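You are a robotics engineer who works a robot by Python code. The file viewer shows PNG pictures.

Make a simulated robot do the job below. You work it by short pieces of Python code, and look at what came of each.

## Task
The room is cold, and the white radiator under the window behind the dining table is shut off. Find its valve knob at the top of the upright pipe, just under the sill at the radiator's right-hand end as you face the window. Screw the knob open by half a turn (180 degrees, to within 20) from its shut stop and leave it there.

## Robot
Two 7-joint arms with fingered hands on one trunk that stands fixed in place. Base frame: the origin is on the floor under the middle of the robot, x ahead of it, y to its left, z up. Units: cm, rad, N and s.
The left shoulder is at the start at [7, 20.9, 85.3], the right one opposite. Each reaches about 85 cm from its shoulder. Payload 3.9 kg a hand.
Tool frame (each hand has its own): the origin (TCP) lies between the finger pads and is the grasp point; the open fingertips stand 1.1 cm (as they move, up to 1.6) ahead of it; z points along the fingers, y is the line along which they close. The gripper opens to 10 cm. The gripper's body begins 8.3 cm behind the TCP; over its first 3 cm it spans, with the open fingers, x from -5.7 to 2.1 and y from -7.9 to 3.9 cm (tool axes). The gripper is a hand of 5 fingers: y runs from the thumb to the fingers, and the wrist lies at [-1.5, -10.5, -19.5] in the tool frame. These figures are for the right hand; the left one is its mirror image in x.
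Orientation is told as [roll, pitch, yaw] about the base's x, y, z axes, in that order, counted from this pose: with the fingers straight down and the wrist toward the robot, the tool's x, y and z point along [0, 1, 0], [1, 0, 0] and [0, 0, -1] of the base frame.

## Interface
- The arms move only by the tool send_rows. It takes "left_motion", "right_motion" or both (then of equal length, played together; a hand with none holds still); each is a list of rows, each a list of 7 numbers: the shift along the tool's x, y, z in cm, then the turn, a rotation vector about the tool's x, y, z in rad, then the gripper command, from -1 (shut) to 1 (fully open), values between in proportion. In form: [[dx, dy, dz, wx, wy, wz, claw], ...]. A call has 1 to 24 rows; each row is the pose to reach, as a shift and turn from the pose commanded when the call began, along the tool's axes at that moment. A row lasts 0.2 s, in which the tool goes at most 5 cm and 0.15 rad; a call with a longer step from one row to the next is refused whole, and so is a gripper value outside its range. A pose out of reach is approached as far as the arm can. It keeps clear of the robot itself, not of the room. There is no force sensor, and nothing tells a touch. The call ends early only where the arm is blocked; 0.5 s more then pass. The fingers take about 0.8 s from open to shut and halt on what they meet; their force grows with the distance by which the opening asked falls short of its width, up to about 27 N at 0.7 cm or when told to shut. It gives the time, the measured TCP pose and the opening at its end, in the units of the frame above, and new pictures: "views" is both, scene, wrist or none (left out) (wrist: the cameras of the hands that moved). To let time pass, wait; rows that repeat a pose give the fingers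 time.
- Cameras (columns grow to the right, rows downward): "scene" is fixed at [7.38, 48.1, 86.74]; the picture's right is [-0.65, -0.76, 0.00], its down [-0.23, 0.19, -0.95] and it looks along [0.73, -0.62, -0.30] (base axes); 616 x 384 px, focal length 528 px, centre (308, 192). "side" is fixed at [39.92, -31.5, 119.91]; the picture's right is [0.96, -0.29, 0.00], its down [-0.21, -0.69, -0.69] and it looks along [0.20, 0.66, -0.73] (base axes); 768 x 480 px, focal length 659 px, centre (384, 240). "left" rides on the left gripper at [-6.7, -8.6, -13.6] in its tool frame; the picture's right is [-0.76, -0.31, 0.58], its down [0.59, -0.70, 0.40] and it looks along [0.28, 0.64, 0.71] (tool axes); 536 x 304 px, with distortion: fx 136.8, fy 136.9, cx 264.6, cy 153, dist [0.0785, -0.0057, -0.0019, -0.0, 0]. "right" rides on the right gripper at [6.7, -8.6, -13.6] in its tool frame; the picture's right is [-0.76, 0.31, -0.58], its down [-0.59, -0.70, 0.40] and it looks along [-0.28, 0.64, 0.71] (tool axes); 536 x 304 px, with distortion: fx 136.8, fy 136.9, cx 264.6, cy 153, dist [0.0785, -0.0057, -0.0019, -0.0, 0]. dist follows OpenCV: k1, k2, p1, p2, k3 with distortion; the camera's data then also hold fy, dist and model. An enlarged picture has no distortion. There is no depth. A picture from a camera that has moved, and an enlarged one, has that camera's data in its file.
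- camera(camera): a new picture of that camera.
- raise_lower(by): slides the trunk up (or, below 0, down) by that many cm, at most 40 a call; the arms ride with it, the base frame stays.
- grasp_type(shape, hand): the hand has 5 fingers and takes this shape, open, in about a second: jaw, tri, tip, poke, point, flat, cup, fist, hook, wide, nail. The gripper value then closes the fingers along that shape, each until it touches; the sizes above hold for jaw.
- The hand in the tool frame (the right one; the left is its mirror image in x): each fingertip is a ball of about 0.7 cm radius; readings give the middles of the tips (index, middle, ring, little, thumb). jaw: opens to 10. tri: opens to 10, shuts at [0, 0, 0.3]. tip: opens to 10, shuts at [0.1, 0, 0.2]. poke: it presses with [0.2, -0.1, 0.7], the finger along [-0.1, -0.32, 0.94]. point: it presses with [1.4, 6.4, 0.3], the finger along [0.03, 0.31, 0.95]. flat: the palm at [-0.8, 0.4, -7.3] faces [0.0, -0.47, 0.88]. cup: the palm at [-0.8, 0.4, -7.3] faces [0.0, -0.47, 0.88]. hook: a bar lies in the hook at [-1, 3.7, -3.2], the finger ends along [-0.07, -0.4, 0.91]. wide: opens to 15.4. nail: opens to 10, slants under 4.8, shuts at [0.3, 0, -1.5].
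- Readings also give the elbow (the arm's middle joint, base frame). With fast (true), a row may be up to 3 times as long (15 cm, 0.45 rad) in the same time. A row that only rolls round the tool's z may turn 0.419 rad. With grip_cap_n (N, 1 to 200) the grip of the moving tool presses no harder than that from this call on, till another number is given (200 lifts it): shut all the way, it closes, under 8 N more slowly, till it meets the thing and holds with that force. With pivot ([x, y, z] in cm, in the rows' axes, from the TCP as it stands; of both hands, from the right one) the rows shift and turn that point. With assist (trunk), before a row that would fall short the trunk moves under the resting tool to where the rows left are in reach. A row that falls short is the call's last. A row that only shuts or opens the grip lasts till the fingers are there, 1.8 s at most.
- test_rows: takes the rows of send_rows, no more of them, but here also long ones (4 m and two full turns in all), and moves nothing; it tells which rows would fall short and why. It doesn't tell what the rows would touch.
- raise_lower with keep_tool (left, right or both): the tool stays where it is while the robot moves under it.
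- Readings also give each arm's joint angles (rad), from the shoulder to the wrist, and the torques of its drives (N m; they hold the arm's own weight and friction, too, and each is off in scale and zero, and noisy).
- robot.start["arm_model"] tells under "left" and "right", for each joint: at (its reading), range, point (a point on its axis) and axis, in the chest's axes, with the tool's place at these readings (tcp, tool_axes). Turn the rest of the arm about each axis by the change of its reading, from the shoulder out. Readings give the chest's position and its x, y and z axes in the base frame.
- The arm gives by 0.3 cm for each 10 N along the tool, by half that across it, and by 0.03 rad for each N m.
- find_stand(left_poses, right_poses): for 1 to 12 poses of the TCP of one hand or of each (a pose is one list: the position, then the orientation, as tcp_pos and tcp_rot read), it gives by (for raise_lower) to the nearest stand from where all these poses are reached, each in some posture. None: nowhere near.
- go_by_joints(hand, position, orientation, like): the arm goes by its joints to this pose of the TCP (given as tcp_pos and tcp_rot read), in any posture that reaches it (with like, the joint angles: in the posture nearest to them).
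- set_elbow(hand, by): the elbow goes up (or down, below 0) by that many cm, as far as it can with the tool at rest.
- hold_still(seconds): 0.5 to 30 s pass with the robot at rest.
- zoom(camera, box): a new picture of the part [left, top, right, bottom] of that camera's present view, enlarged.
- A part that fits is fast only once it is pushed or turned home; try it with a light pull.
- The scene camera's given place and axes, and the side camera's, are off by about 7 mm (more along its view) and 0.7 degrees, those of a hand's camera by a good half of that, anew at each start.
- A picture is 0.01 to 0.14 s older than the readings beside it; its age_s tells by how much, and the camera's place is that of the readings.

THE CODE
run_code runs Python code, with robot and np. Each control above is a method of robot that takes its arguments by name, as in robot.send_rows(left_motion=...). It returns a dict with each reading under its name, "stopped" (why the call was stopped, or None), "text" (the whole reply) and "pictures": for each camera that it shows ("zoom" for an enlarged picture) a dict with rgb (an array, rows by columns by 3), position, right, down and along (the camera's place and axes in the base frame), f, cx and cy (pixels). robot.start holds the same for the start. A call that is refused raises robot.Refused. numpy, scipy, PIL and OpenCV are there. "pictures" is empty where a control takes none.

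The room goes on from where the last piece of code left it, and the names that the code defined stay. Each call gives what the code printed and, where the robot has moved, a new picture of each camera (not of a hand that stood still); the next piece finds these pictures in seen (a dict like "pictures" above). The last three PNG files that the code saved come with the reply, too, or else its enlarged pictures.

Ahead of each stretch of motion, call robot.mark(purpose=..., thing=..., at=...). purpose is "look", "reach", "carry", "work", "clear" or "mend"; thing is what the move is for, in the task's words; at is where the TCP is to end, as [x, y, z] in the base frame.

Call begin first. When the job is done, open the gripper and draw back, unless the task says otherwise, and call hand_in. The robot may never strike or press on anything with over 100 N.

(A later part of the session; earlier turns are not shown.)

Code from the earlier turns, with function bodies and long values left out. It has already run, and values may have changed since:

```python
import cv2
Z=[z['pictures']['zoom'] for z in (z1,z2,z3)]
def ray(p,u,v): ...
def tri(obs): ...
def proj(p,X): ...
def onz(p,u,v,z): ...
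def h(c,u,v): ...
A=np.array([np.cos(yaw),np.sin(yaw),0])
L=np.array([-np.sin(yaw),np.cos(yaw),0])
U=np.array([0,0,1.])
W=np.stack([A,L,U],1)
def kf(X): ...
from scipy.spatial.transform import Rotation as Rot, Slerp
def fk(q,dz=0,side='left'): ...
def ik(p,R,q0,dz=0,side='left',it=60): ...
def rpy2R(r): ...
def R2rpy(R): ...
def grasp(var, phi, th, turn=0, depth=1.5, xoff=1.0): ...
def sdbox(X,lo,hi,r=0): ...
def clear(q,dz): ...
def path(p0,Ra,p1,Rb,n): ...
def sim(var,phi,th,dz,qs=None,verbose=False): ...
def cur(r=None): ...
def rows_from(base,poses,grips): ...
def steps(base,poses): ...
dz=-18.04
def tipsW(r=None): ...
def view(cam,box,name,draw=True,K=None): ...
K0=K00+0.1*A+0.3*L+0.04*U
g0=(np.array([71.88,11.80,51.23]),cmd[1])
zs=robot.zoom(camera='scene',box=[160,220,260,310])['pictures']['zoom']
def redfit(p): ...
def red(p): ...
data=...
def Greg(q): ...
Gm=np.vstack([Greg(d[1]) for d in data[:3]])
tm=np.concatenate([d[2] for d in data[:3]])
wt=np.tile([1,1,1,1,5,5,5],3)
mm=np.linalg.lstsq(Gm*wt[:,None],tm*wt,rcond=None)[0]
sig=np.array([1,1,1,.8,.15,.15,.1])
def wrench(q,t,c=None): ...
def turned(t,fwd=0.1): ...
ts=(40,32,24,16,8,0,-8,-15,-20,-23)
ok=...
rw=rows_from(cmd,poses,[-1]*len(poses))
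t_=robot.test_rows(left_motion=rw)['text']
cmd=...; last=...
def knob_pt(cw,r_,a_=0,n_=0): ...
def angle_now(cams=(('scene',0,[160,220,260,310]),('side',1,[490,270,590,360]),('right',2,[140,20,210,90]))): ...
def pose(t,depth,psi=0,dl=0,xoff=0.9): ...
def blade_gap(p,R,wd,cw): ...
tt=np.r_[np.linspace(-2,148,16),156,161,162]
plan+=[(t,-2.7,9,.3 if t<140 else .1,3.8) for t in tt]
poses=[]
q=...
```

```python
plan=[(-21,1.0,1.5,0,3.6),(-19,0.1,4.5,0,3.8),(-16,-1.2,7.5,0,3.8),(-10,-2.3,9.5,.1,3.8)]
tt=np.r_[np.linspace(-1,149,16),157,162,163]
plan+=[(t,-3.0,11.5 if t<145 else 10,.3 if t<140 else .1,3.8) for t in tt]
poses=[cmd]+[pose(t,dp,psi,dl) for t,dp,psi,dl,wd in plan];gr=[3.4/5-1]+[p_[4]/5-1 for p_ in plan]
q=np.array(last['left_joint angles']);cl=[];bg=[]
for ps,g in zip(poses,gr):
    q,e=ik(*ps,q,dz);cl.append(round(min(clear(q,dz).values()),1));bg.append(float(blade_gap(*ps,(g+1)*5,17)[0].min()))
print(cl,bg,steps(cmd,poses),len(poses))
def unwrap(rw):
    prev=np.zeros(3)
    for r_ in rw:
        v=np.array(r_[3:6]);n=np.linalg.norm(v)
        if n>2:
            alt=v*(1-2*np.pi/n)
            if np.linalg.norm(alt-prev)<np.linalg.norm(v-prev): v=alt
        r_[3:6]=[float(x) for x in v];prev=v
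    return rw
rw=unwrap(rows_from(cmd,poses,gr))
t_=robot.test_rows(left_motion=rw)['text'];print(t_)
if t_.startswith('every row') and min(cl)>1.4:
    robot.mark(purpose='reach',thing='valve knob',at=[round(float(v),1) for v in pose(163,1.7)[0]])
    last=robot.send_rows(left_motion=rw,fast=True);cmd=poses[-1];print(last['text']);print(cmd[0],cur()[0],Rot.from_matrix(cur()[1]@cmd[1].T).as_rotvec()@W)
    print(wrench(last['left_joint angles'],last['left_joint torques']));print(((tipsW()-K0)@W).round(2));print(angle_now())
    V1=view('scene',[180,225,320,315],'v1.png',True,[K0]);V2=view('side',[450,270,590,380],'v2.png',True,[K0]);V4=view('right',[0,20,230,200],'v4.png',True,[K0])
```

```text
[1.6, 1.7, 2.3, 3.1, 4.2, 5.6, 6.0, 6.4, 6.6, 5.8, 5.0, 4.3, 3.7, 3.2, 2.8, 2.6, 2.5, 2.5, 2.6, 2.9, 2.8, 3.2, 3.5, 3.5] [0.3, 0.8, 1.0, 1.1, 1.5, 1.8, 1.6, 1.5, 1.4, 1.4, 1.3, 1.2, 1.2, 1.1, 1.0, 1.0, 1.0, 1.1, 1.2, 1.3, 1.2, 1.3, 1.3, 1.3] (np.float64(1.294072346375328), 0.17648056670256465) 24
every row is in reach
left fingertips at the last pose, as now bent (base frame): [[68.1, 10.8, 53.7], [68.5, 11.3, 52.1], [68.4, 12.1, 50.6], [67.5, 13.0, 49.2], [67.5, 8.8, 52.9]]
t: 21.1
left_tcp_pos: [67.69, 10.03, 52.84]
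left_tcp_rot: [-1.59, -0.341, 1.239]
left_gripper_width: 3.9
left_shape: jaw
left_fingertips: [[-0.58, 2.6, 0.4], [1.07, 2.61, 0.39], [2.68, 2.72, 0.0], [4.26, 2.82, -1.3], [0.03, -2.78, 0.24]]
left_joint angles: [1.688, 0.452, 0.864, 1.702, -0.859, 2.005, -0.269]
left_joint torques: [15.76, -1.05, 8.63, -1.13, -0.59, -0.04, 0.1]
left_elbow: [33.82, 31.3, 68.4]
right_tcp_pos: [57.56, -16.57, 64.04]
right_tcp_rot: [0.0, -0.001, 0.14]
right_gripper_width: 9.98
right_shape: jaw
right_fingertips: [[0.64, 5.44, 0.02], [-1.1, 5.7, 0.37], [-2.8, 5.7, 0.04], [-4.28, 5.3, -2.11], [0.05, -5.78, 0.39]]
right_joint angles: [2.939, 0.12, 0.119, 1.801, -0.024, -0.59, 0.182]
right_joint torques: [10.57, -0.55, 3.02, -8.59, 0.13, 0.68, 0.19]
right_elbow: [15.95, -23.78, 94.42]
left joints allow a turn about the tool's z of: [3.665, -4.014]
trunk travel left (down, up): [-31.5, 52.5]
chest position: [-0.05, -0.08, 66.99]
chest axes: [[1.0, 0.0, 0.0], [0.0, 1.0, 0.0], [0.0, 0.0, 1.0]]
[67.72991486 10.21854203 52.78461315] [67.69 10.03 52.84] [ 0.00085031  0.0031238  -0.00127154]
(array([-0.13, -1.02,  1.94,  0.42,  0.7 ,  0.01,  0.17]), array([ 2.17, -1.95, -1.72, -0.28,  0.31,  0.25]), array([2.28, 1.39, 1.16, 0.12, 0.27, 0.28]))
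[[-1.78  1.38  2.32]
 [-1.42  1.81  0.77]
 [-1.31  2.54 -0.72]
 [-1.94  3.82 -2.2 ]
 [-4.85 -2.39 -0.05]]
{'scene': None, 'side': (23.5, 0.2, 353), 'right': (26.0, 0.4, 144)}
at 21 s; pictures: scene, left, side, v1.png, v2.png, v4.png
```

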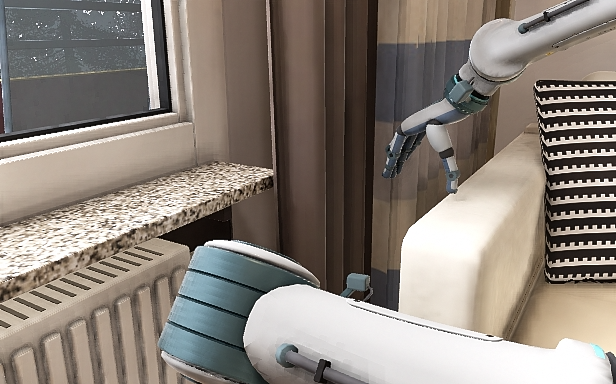

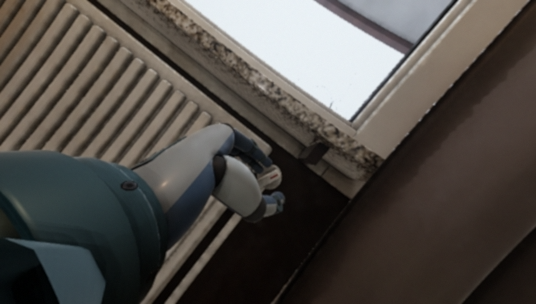

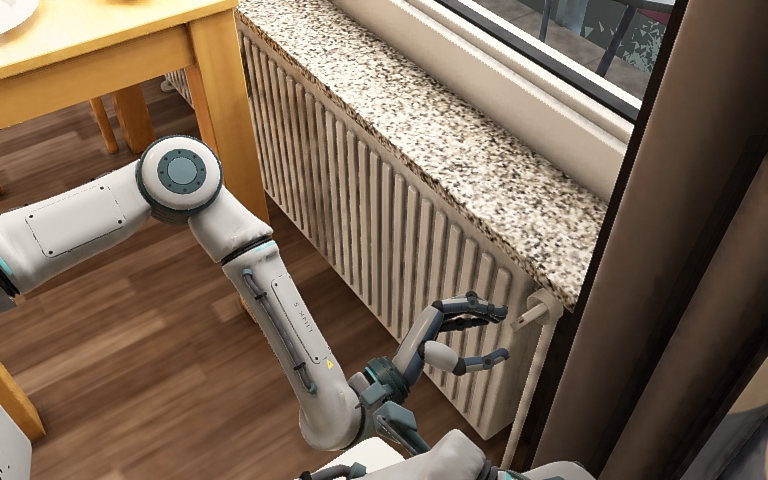

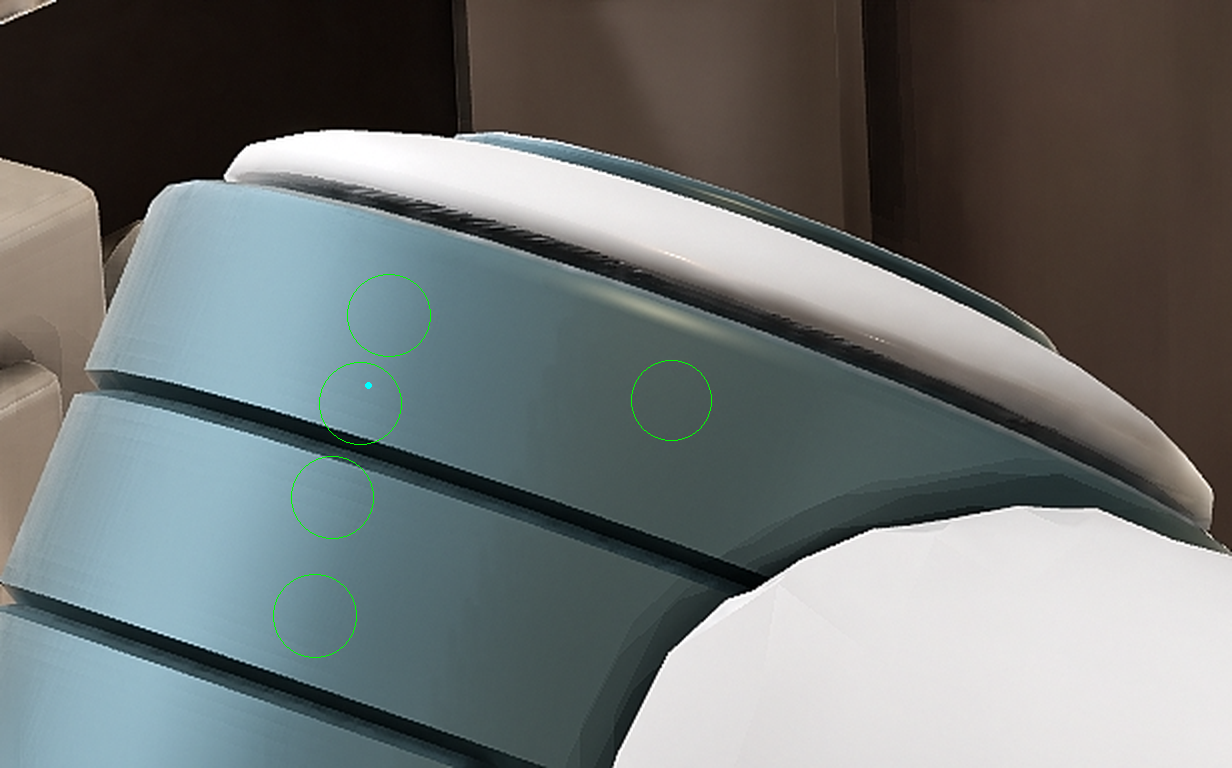

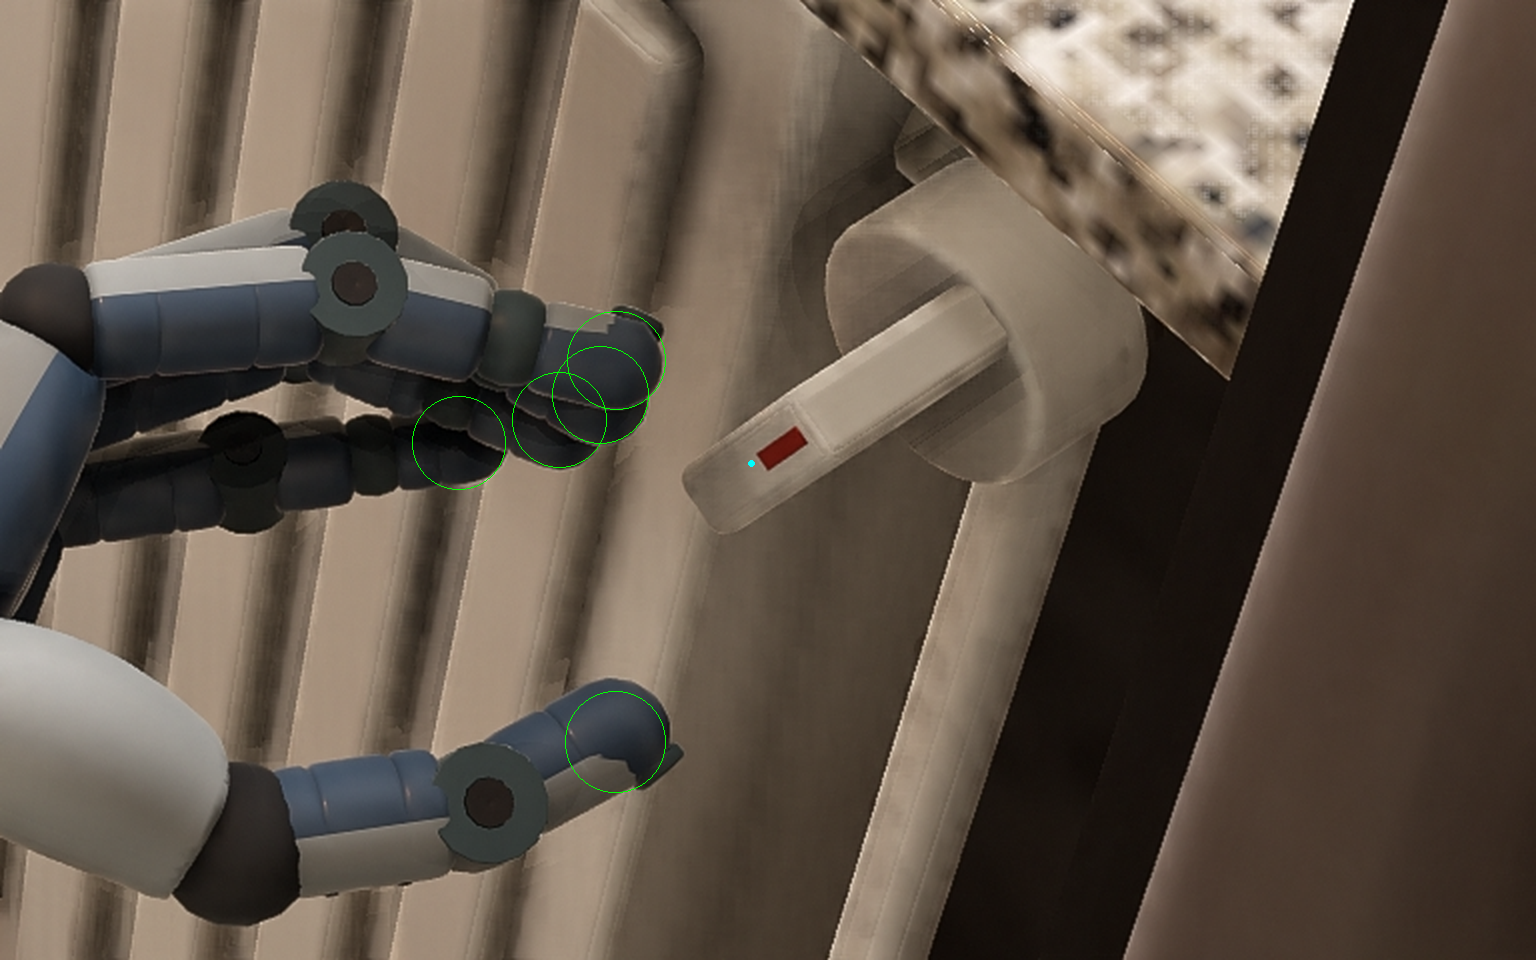

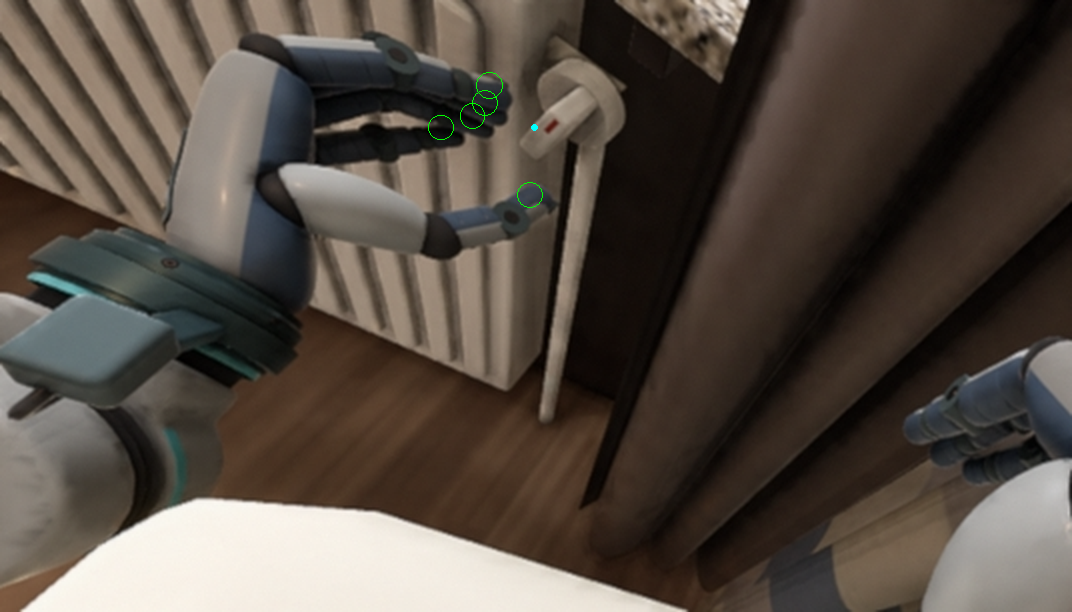

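```python
base=(np.array([67.71,10.11,52.82]),cmd[1])
plan=[(161,-2.1,8.5,3.8),(158,-1.0,6,3.7),(156,0.1,3.5,3.5),(155,1.0,1.2,3.3),(155,1.7,0,3.0),(155,1.7,0,0)]
poses=[pose(t,dp,psi) for t,dp,psi,wd in plan];gr=[p_[3]/5-1 for p_ in plan]
q=np.array(last['left_joint angles'])
for ps,g in zip(poses,gr):
    q,e=ik(*ps,q,dz);print(round(min(clear(q,dz).values()),1),*blade_gap(*ps,max(1.5,(g+1)*5),25))
print(steps(base,poses))
robot.mark(purpose='reach',thing='valve knob',at=[round(float(v),1) for v in poses[-1][0]])
last=robot.send_rows(left_motion=rows_from(base,poses,gr));cmd=poses[-1];print(last['text']);print(cmd[0],cur()[0],Rot.from_matrix(cur()[1]@cmd[1].T).as_rotvec()@W)
print(wrench(last['left_joint angles'],last['left_joint torques']));print(((tipsW()-K0)@W).round(2));print(angle_now())
V2=view('side',[470,270,590,370],'v2.png',False);V3=view('left',[225,145,305,220],'v3.png',False);V4=view('right',[120,20,220,100],'v4.png',False)
```

```text
3.5 [1.2 0.8 0.8 2.  3.2] -0.4
3.6 [0.9 0.8 0.8 1.9 2.2] 0.6
3.6 [0.8 0.7 0.9 1.9 1.3] 1.5
3.3 [0.7 0.7 0.9 1.9 0.8] 2.3
3.2 [0.6 0.6 0.7 1.7 0.7] 2.9
3.2 [-0.1 -0.1  0.1  1.2  0. ] 2.5
(np.float64(1.108346919482362), 0.0681540949366774)
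t: 23.8
left_tcp_pos: [72.29, 11.43, 52.67]
left_tcp_rot: [-1.518, -0.467, 1.391]
left_gripper_width: 1.38
left_shape: jaw
left_fingertips: [[-0.61, 1.36, 0.36], [1.08, 1.29, 0.31], [2.74, 1.13, 0.06], [4.22, 1.07, -1.13], [-0.12, -1.2, 0.23]]
left_joint angles: [1.648, 0.326, 0.885, 1.45, -0.73, 1.997, -0.419]
left_joint torques: [17.05, -1.71, 7.79, -2.38, -0.72, -0.17, 0.07]
left_elbow: [34.8, 27.96, 67.16]
right_tcp_pos: [57.56, -16.57, 64.03]
right_tcp_rot: [0.0, -0.001, 0.14]
right_gripper_width: 9.98
right_shape: jaw
right_fingertips: [[0.64, 5.44, 0.02], [-1.1, 5.7, 0.37], [-2.8, 5.7, 0.04], [-4.28, 5.3, -2.11], [0.05, -5.78, 0.39]]
right_joint angles: [2.939, 0.12, 0.119, 1.801, -0.024, -0.59, 0.182]
right_joint torques: [10.85, -0.82, 2.59, -8.97, 0.13, 0.64, 0.21]
right_elbow: [15.95, -23.78, 94.42]
left joints allow a turn about the tool's z of: [3.491, -4.189]
trunk travel left (down, up): [-31.5, 52.5]
chest position: [-0.04, -0.08, 66.98]
chest axes: [[1.0, 0.0, -0.0001], [0.0, 1.0, 0.0], [0.0001, 0.0, 1.0]]
[72.29937707 11.44755839 52.7532794 ] [72.29 11.43 52.67] [0.00295917 0.00219396 0.00494816]
(array([-0.06, -1.76,  1.66, -0.03,  0.58, -0.1 ,  0.14]), array([ 2.63, -2.84, -1.67, -0.31,  0.3 ,  0.3 ]), array([2.35, 1.49, 1.28, 0.12, 0.26, 0.27]))
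[[ 2.15  0.35  1.87]
 [ 2.36  1.03  0.33]
 [ 2.35  1.71 -1.21]
 [ 1.52  2.83 -2.5 ]
 [ 1.02 -1.39  0.28]]
{'scene': None, 'side': (22.0, 0.2, 361), 'right': (24.5, 0.1, 150)}
at 24 s; pictures: scene, left, side, v2.png, v3.png, v4.png
```

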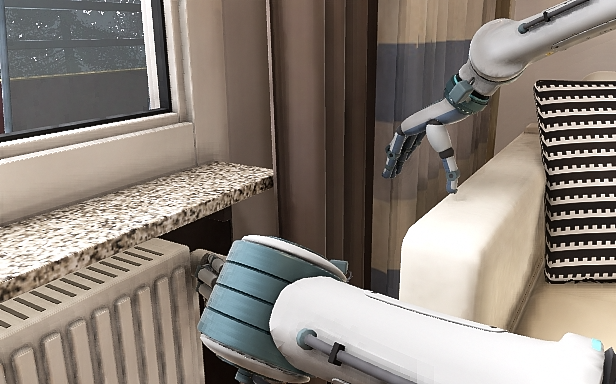

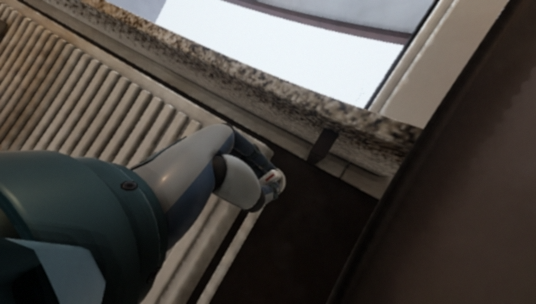

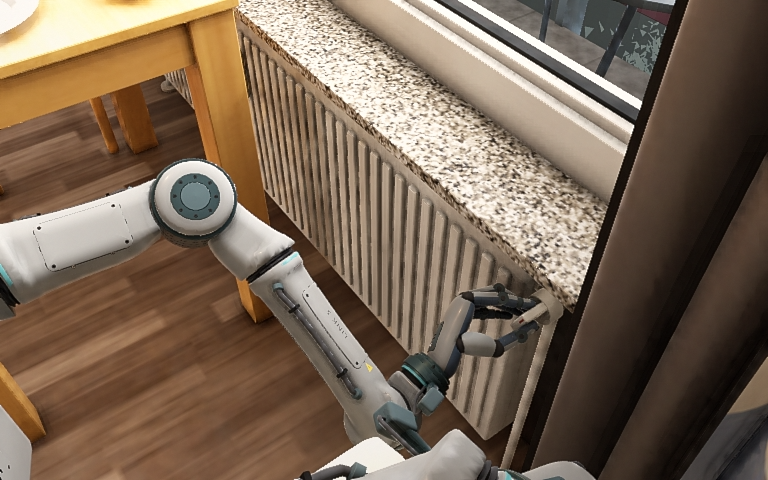

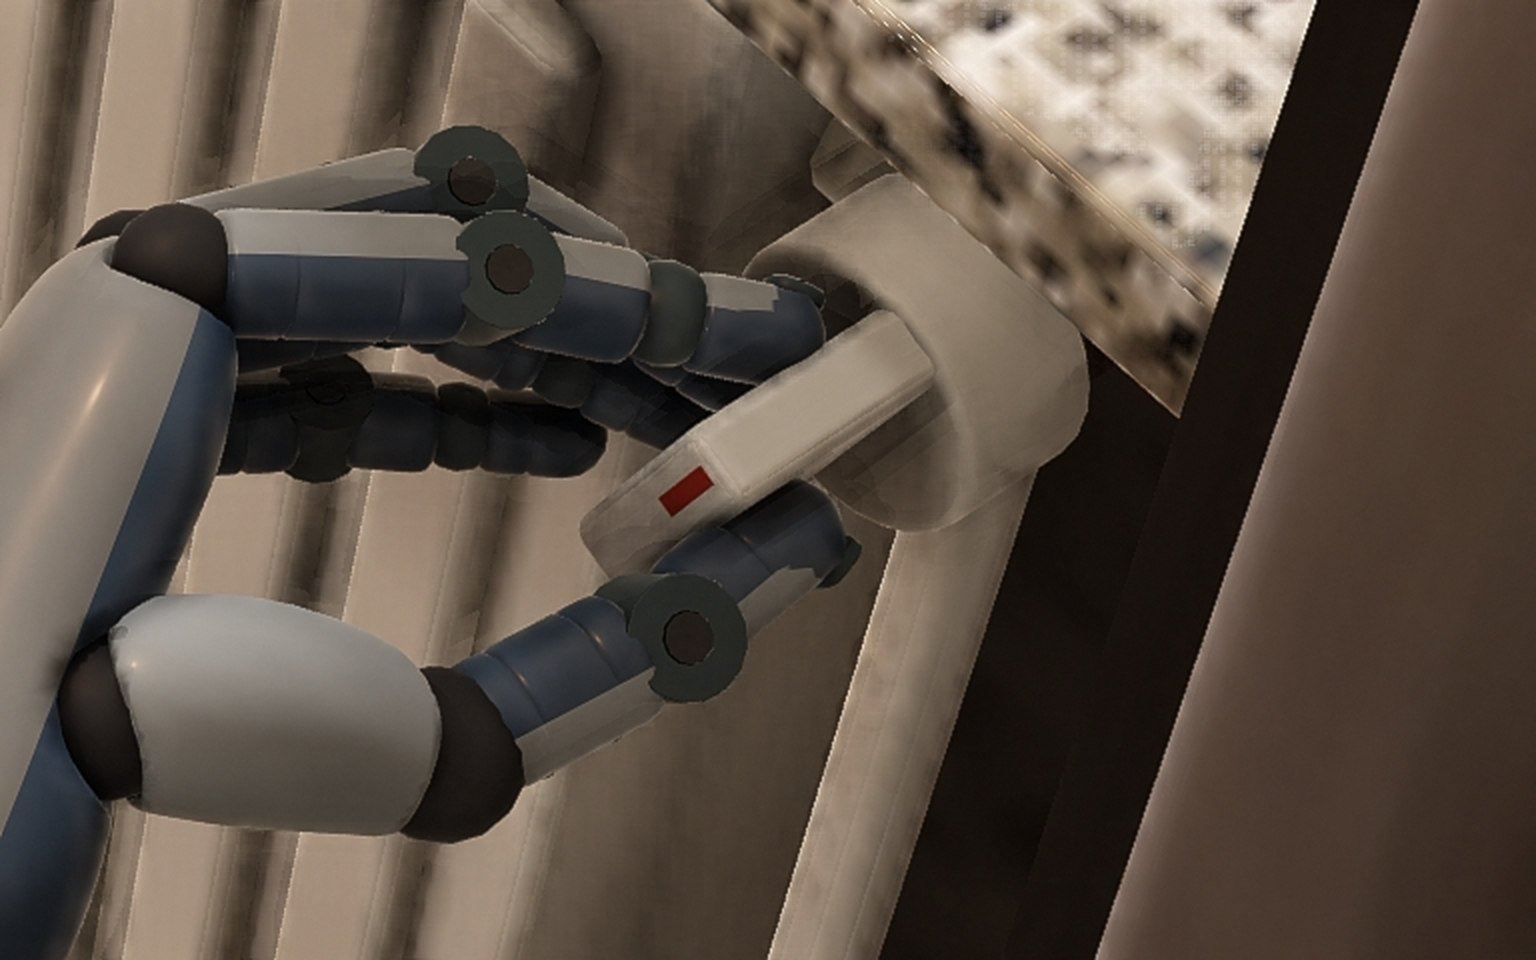

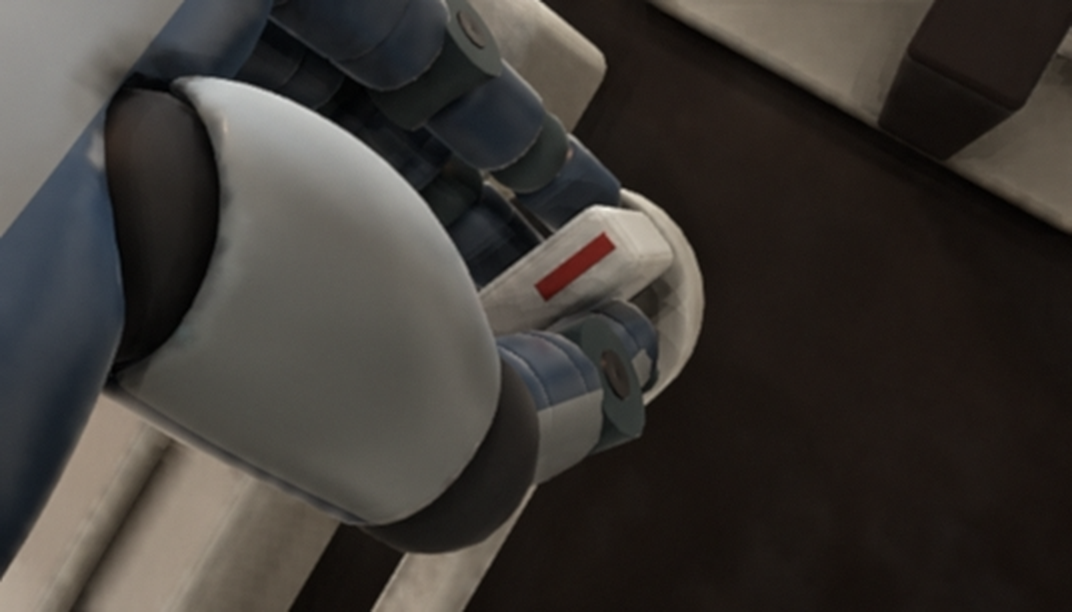

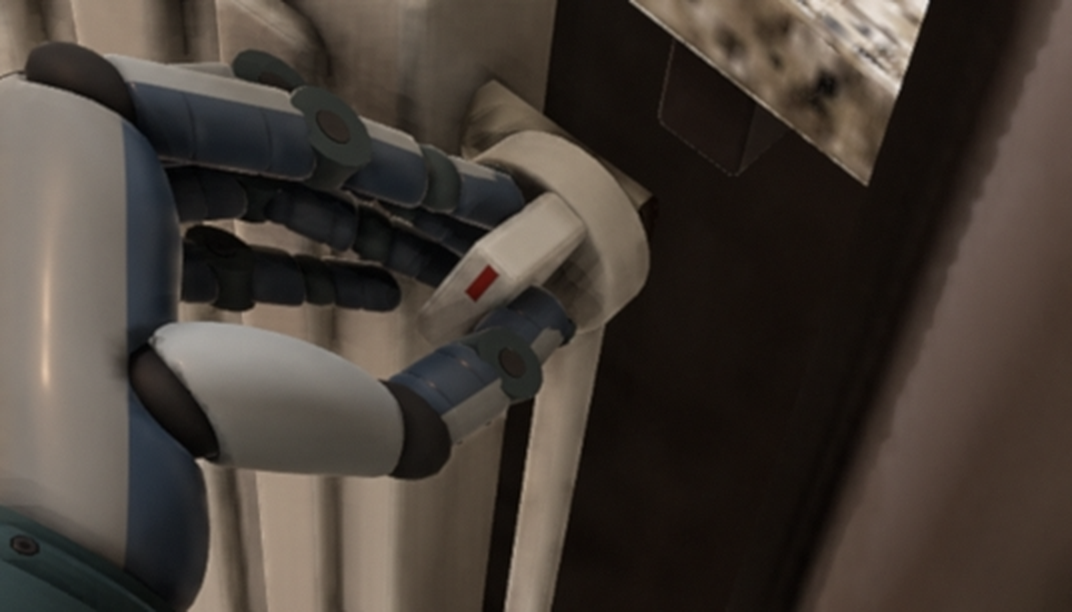

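```python
inc=np.r_[3,6,[8]*18,4,2];ts=155-np.cumsum(inc);print(ts)
poses=[pose(t,1.7) for t in ts]
q=np.array(last['left_joint angles']);cl=[]
for ps in poses:
    q,e=ik(*ps,q,dz);cl.append(round(min(clear(q,dz).values()),1))
print(cl,q.round(2),steps(cmd,poses))
rw=unwrap(rows_from(cmd,poses,[-1]*len(poses)))
t_=robot.test_rows(left_motion=rw)['text'];print(t_)
if t_.startswith('every row') and min(cl)>1.4:
    robot.mark(purpose='work',thing='valve knob',at=[round(float(v),1) for v in poses[-1][0]])
    last=robot.send_rows(left_motion=rw);cmd=poses[-1];print(last['text']);print(cmd[0],cur()[0],Rot.from_matrix(cur()[1]@cmd[1].T).as_rotvec()@W)
    print(wrench(last['left_joint angles'],last['left_joint torques']));print(((tipsW()-K0)@W).round(2));print(angle_now())
    V1=view('scene',[180,225,300,315],'v1.png',False);V2=view('side',[470,270,590,370],'v2.png',False);V3=view('left',[225,145,305,220],'v3.png',False)
```

```text
[152 146 138 130 122 114 106  98  90  82  74  66  58  50  42  34  26  18
  10   2  -2  -4]
[3.4, 3.8, 4.3, 4.3, 4.3, 4.3, 4.3, 4.1, 3.8, 3.6, 3.5, 3.5, 3.5, 3.5, 3.7, 3.8, 4.1, 4.1, 3.6, 3.1, 2.8, 2.7] [ 2.16 -0.05  0.39  1.58  0.24  1.12 -2.49] (np.float64(0.11992463701738099), 0.13962634015954653)
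every row is in reach
left fingertips at the last pose, as now bent (base frame): [[73.3, 11.0, 50.2], [73.6, 11.0, 51.9], [73.5, 10.9, 53.5], [73.0, 10.1, 55.1], [71.6, 12.7, 51.1]]
t: 28.4
left_tcp_pos: [72.29, 11.62, 51.25]
left_tcp_rot: [1.446, 0.141, -0.812]
left_gripper_width: 0.78
left_shape: jaw
left_fingertips: [[-0.62, 1.22, 0.28], [0.95, 1.18, 0.28], [2.68, 0.91, -0.01], [4.21, 1.01, -1.14], [0.02, -1.14, 0.15]]
left_joint angles: [2.166, -0.038, 0.394, 1.578, 0.22, 1.114, -2.485]
left_joint torques: [13.66, 0.59, 0.64, -3.71, 0.74, 0.5, 0.3]
left_elbow: [32.33, 18.93, 81.07]
right_tcp_pos: [57.52, -16.58, 64.08]
right_tcp_rot: [0.0, -0.001, 0.14]
right_gripper_width: 9.98
right_shape: jaw
right_fingertips: [[0.64, 5.44, 0.02], [-1.1, 5.7, 0.37], [-2.8, 5.7, 0.04], [-4.28, 5.3, -2.11], [0.05, -5.78, 0.39]]
right_joint angles: [2.936, 0.12, 0.117, 1.806, -0.026, -0.581, 0.18]
right_joint torques: [10.8, -0.67, 2.81, -8.68, 0.17, 0.68, 0.2]
right_elbow: [15.78, -24.11, 94.34]
left joints allow a turn about the tool's z of: [0.349, -1.92]
trunk travel left (down, up): [-31.5, 52.5]
chest position: [0.01, 0.03, 67.24]
chest axes: [[1.0, -0.0001, 0.0008], [0.0001, 1.0, 0.0002], [-0.0008, -0.0002, 1.0]]
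[72.21916587 11.68868215 51.08208681] [72.29 11.62 51.25] [ 0.00253096 -0.00085311 -0.0136672 ]
(array([-3.03, -1.38, -1.64,  2.07,  1.44, -0.44,  0.23]), array([-1.  ,  2.1 , -5.88,  0.05,  0.27,  0.2 ]), array([2.87, 1.42, 1.53, 0.12, 0.26, 0.27]))
[[ 2.07 -1.04 -1.51]
 [ 2.32 -1.12  0.04]
 [ 2.25 -1.13  1.81]
 [ 1.54 -1.83  3.44]
 [ 1.07  0.97 -0.53]]
{'scene': None, 'side': (177.0, 5.8, 223), 'right': None}
at 28 s; pictures: scene, left, side, v1.png, v2.png, v3.png
```

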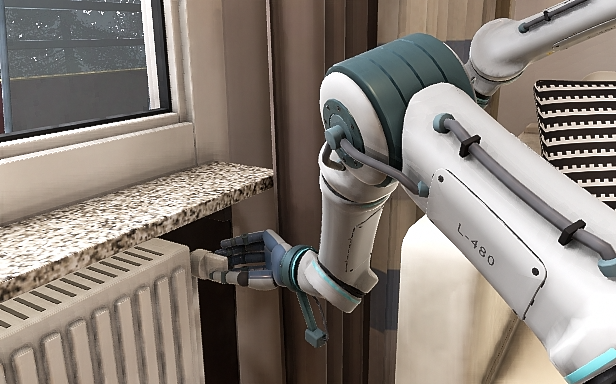

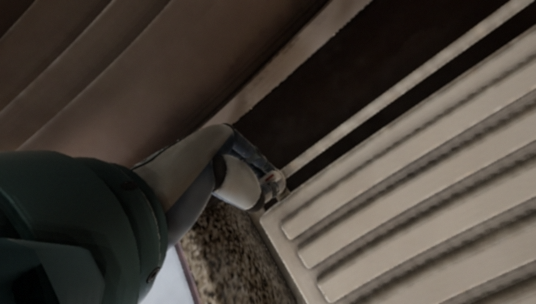

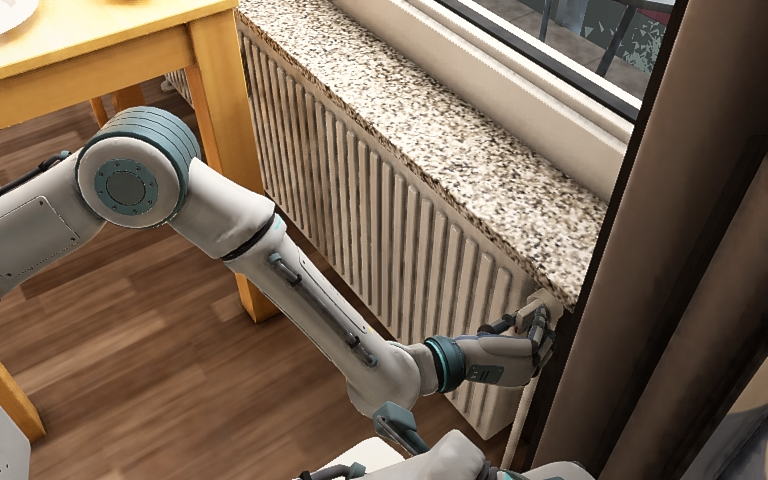

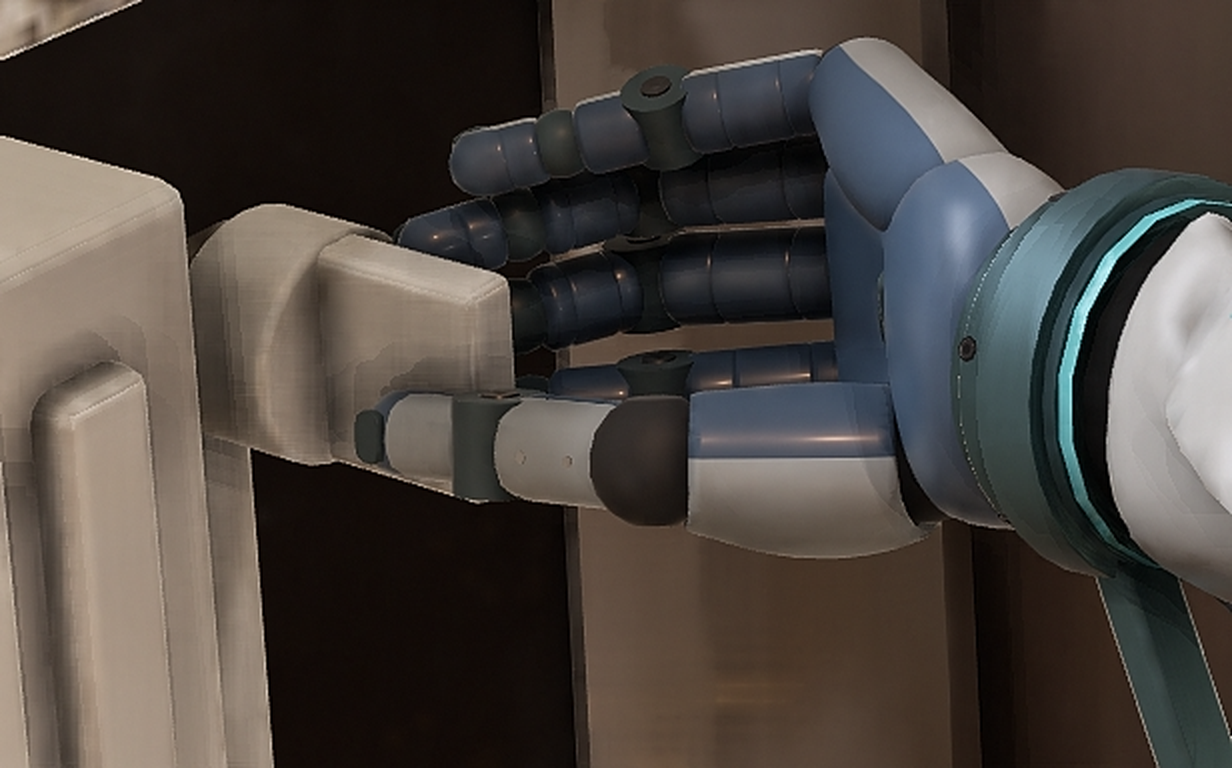

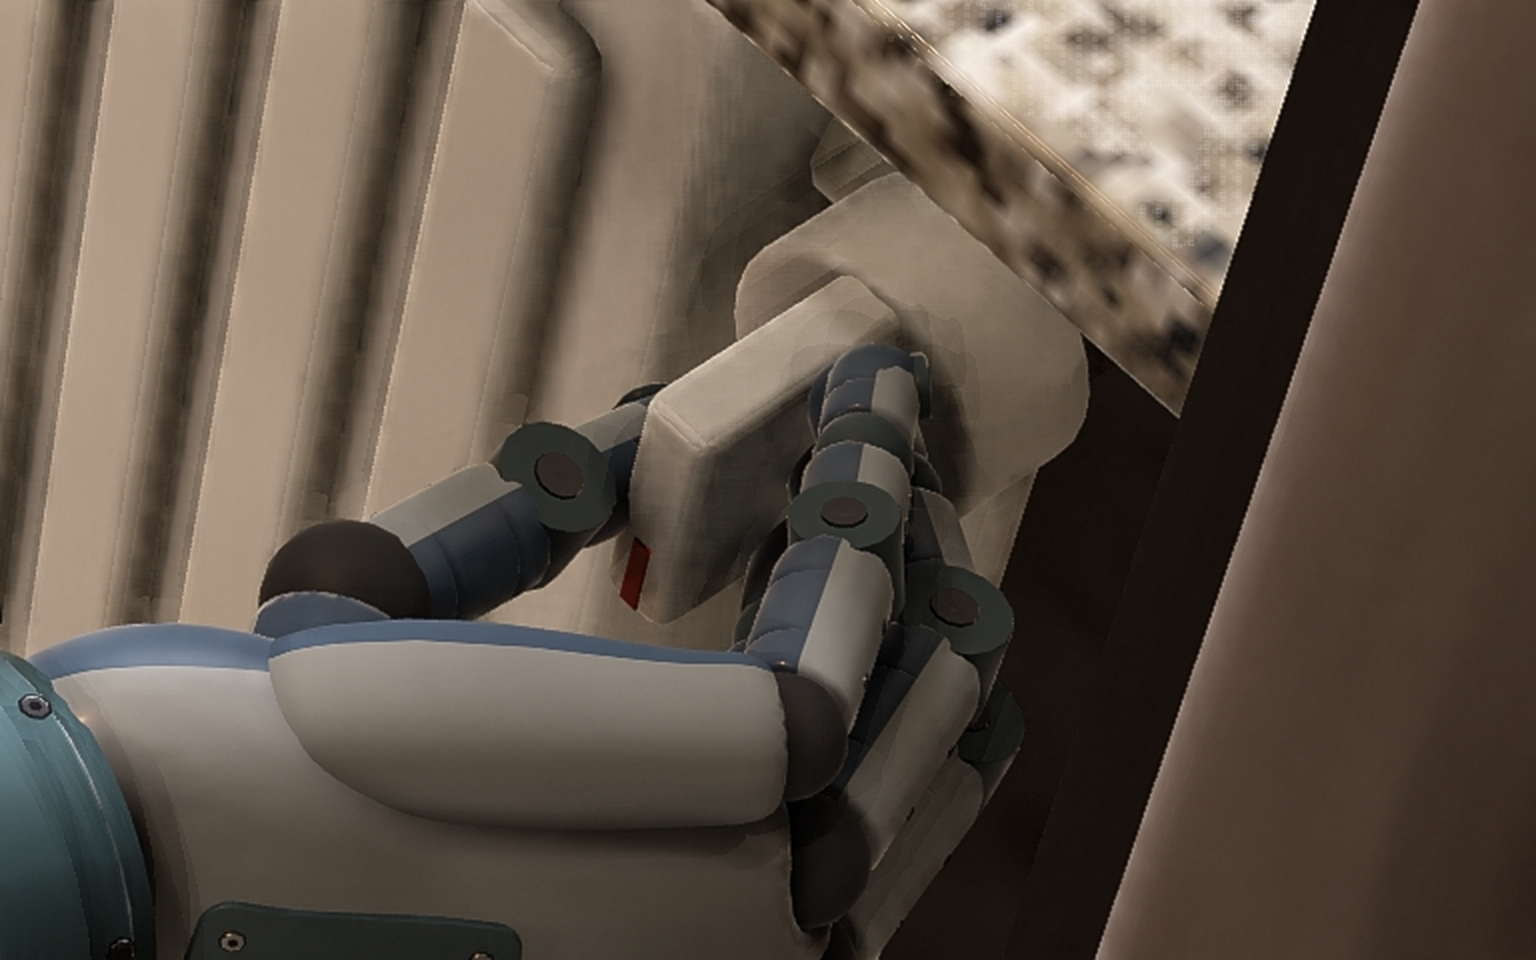

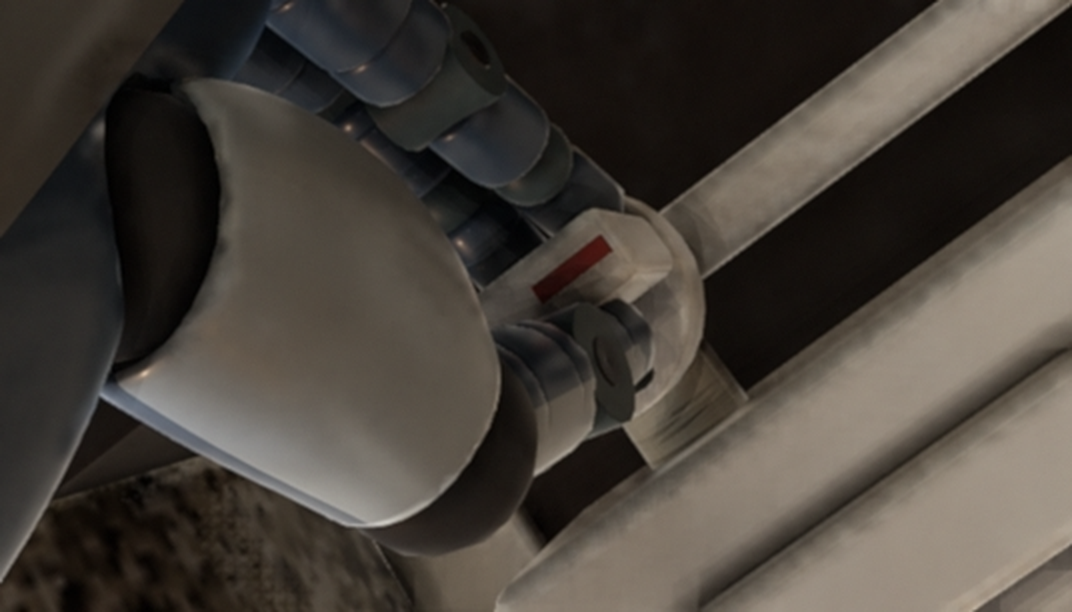

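```python
plan=[(-3.5,1.0,1.5,0,3.7),(-3,-0.2,4.5,0,4.0),(-2,-1.8,8,.1,4.4),(0,-3.8,11,.7,5.2),(3,-6.0,13,2.0,6.6),(6,-8.0,15,4.0,8.2),(8,-9.5,16,6.0,9.6),(9,-10.3,16.5,7.2,10),(9,-10.5,16.5,7.5,10)]
poses=[cmd]+[pose(t,dp,psi,dl) for t,dp,psi,dl,wd in plan];gr=[3.4/5-1]+[p_[4]/5-1 for p_ in plan]
q=np.array(last['left_joint angles']);cl=[];bg=[]
for ps,g in zip(poses,gr):
    q,e=ik(*ps,q,dz);cl.append(round(min(clear(q,dz).values()),1));bg.append(float(blade_gap(*ps,(g+1)*5,0)[0].min()))
print(cl,bg,steps(cmd,poses),q.round(2))
rw=rows_from(cmd,poses,gr);t_=robot.test_rows(left_motion=rw)['text'];print(t_)
if t_.startswith('every row') and min(cl)>2:
    robot.mark(purpose='clear',thing='valve knob',at=[round(float(v),1) for v in poses[-1][0]])
    last=robot.send_rows(left_motion=rw);cmd=poses[-1];print(last['text']);print(((tipsW()-K0)@W).round(1));print(angle_now())
    V1=view('scene',[160,220,260,310],'v1.png',False);V2=view('side',[490,270,590,360],'v2.png',False);V4=view('right',[140,20,210,90],'v4.png',False)
```

```text
[2.7, 2.8, 3.4, 4.4, 6.0, 7.3, 8.2, 8.9, 9.5, 9.7] [0.7, 0.8, 1.0, 1.4, 2.6, 4.4, 6.2, 7.6, 8.5, 8.8] (np.float64(2.8164219746251633), 0.06353019818060511) [ 2.44  0.23  0.24  2.27 -0.5   1.41 -2.1 ]
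every row is in reach
left fingertips at the last pose, as now bent (base frame): [[59.0, 13.9, 50.5], [59.3, 14.1, 52.0], [59.2, 14.5, 53.7], [58.4, 14.2, 55.5], [58.0, 16.0, 50.9]]
t: 31.6
left_tcp_pos: [58.23, 14.82, 51.08]
left_tcp_rot: [1.344, -0.07, -1.09]
left_gripper_width: 9.87
left_shape: jaw
left_fingertips: [[-0.57, 5.45, 0.04], [1.14, 5.69, 0.37], [2.7, 5.71, -0.07], [4.36, 5.32, -2.08], [-0.05, -5.8, 0.24]]
left_joint angles: [2.421, 0.253, 0.25, 2.269, -0.515, 1.421, -2.117]
left_joint torques: [12.22, -1.58, 3.21, -3.34, 0.0, 1.13, 0.15]
left_elbow: [27.39, 27.34, 86.5]
right_tcp_pos: [57.55, -16.57, 64.03]
right_tcp_rot: [0.0, -0.001, 0.14]
right_gripper_width: 9.98
right_shape: jaw
right_fingertips: [[0.64, 5.44, 0.02], [-1.1, 5.7, 0.37], [-2.8, 5.7, 0.04], [-4.28, 5.3, -2.11], [0.05, -5.78, 0.39]]
right_joint angles: [2.934, 0.12, 0.117, 1.808, -0.028, -0.576, 0.178]
right_joint torques: [10.91, -1.21, 2.63, -8.81, 0.13, 0.65, 0.23]
right_elbow: [15.88, -23.87, 94.54]
left joints allow a turn about the tool's z of: [1.047, -6.283]
trunk travel left (down, up): [-31.5, 52.5]
chest position: [-0.01, -0.0, 67.41]
chest axes: [[1.0, 0.0, 0.0], [0.0, 1.0, 0.0], [0.0, 0.0, 1.0]]
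[[-10.1   1.9  -1. ]
 [ -9.4   1.9   0.6]
 [ -9.5   2.    2.2]
 [-11.2   2.3   4.2]
 [-11.6  13.1  -1.4]]
{'scene': (180.0, 0.8, 200), 'side': (179.5, 1.3, 355), 'right': (177.5, 0.9, 132)}
at 32 s; pictures: scene, left, side, v1.png, v2.png, v4.png
```

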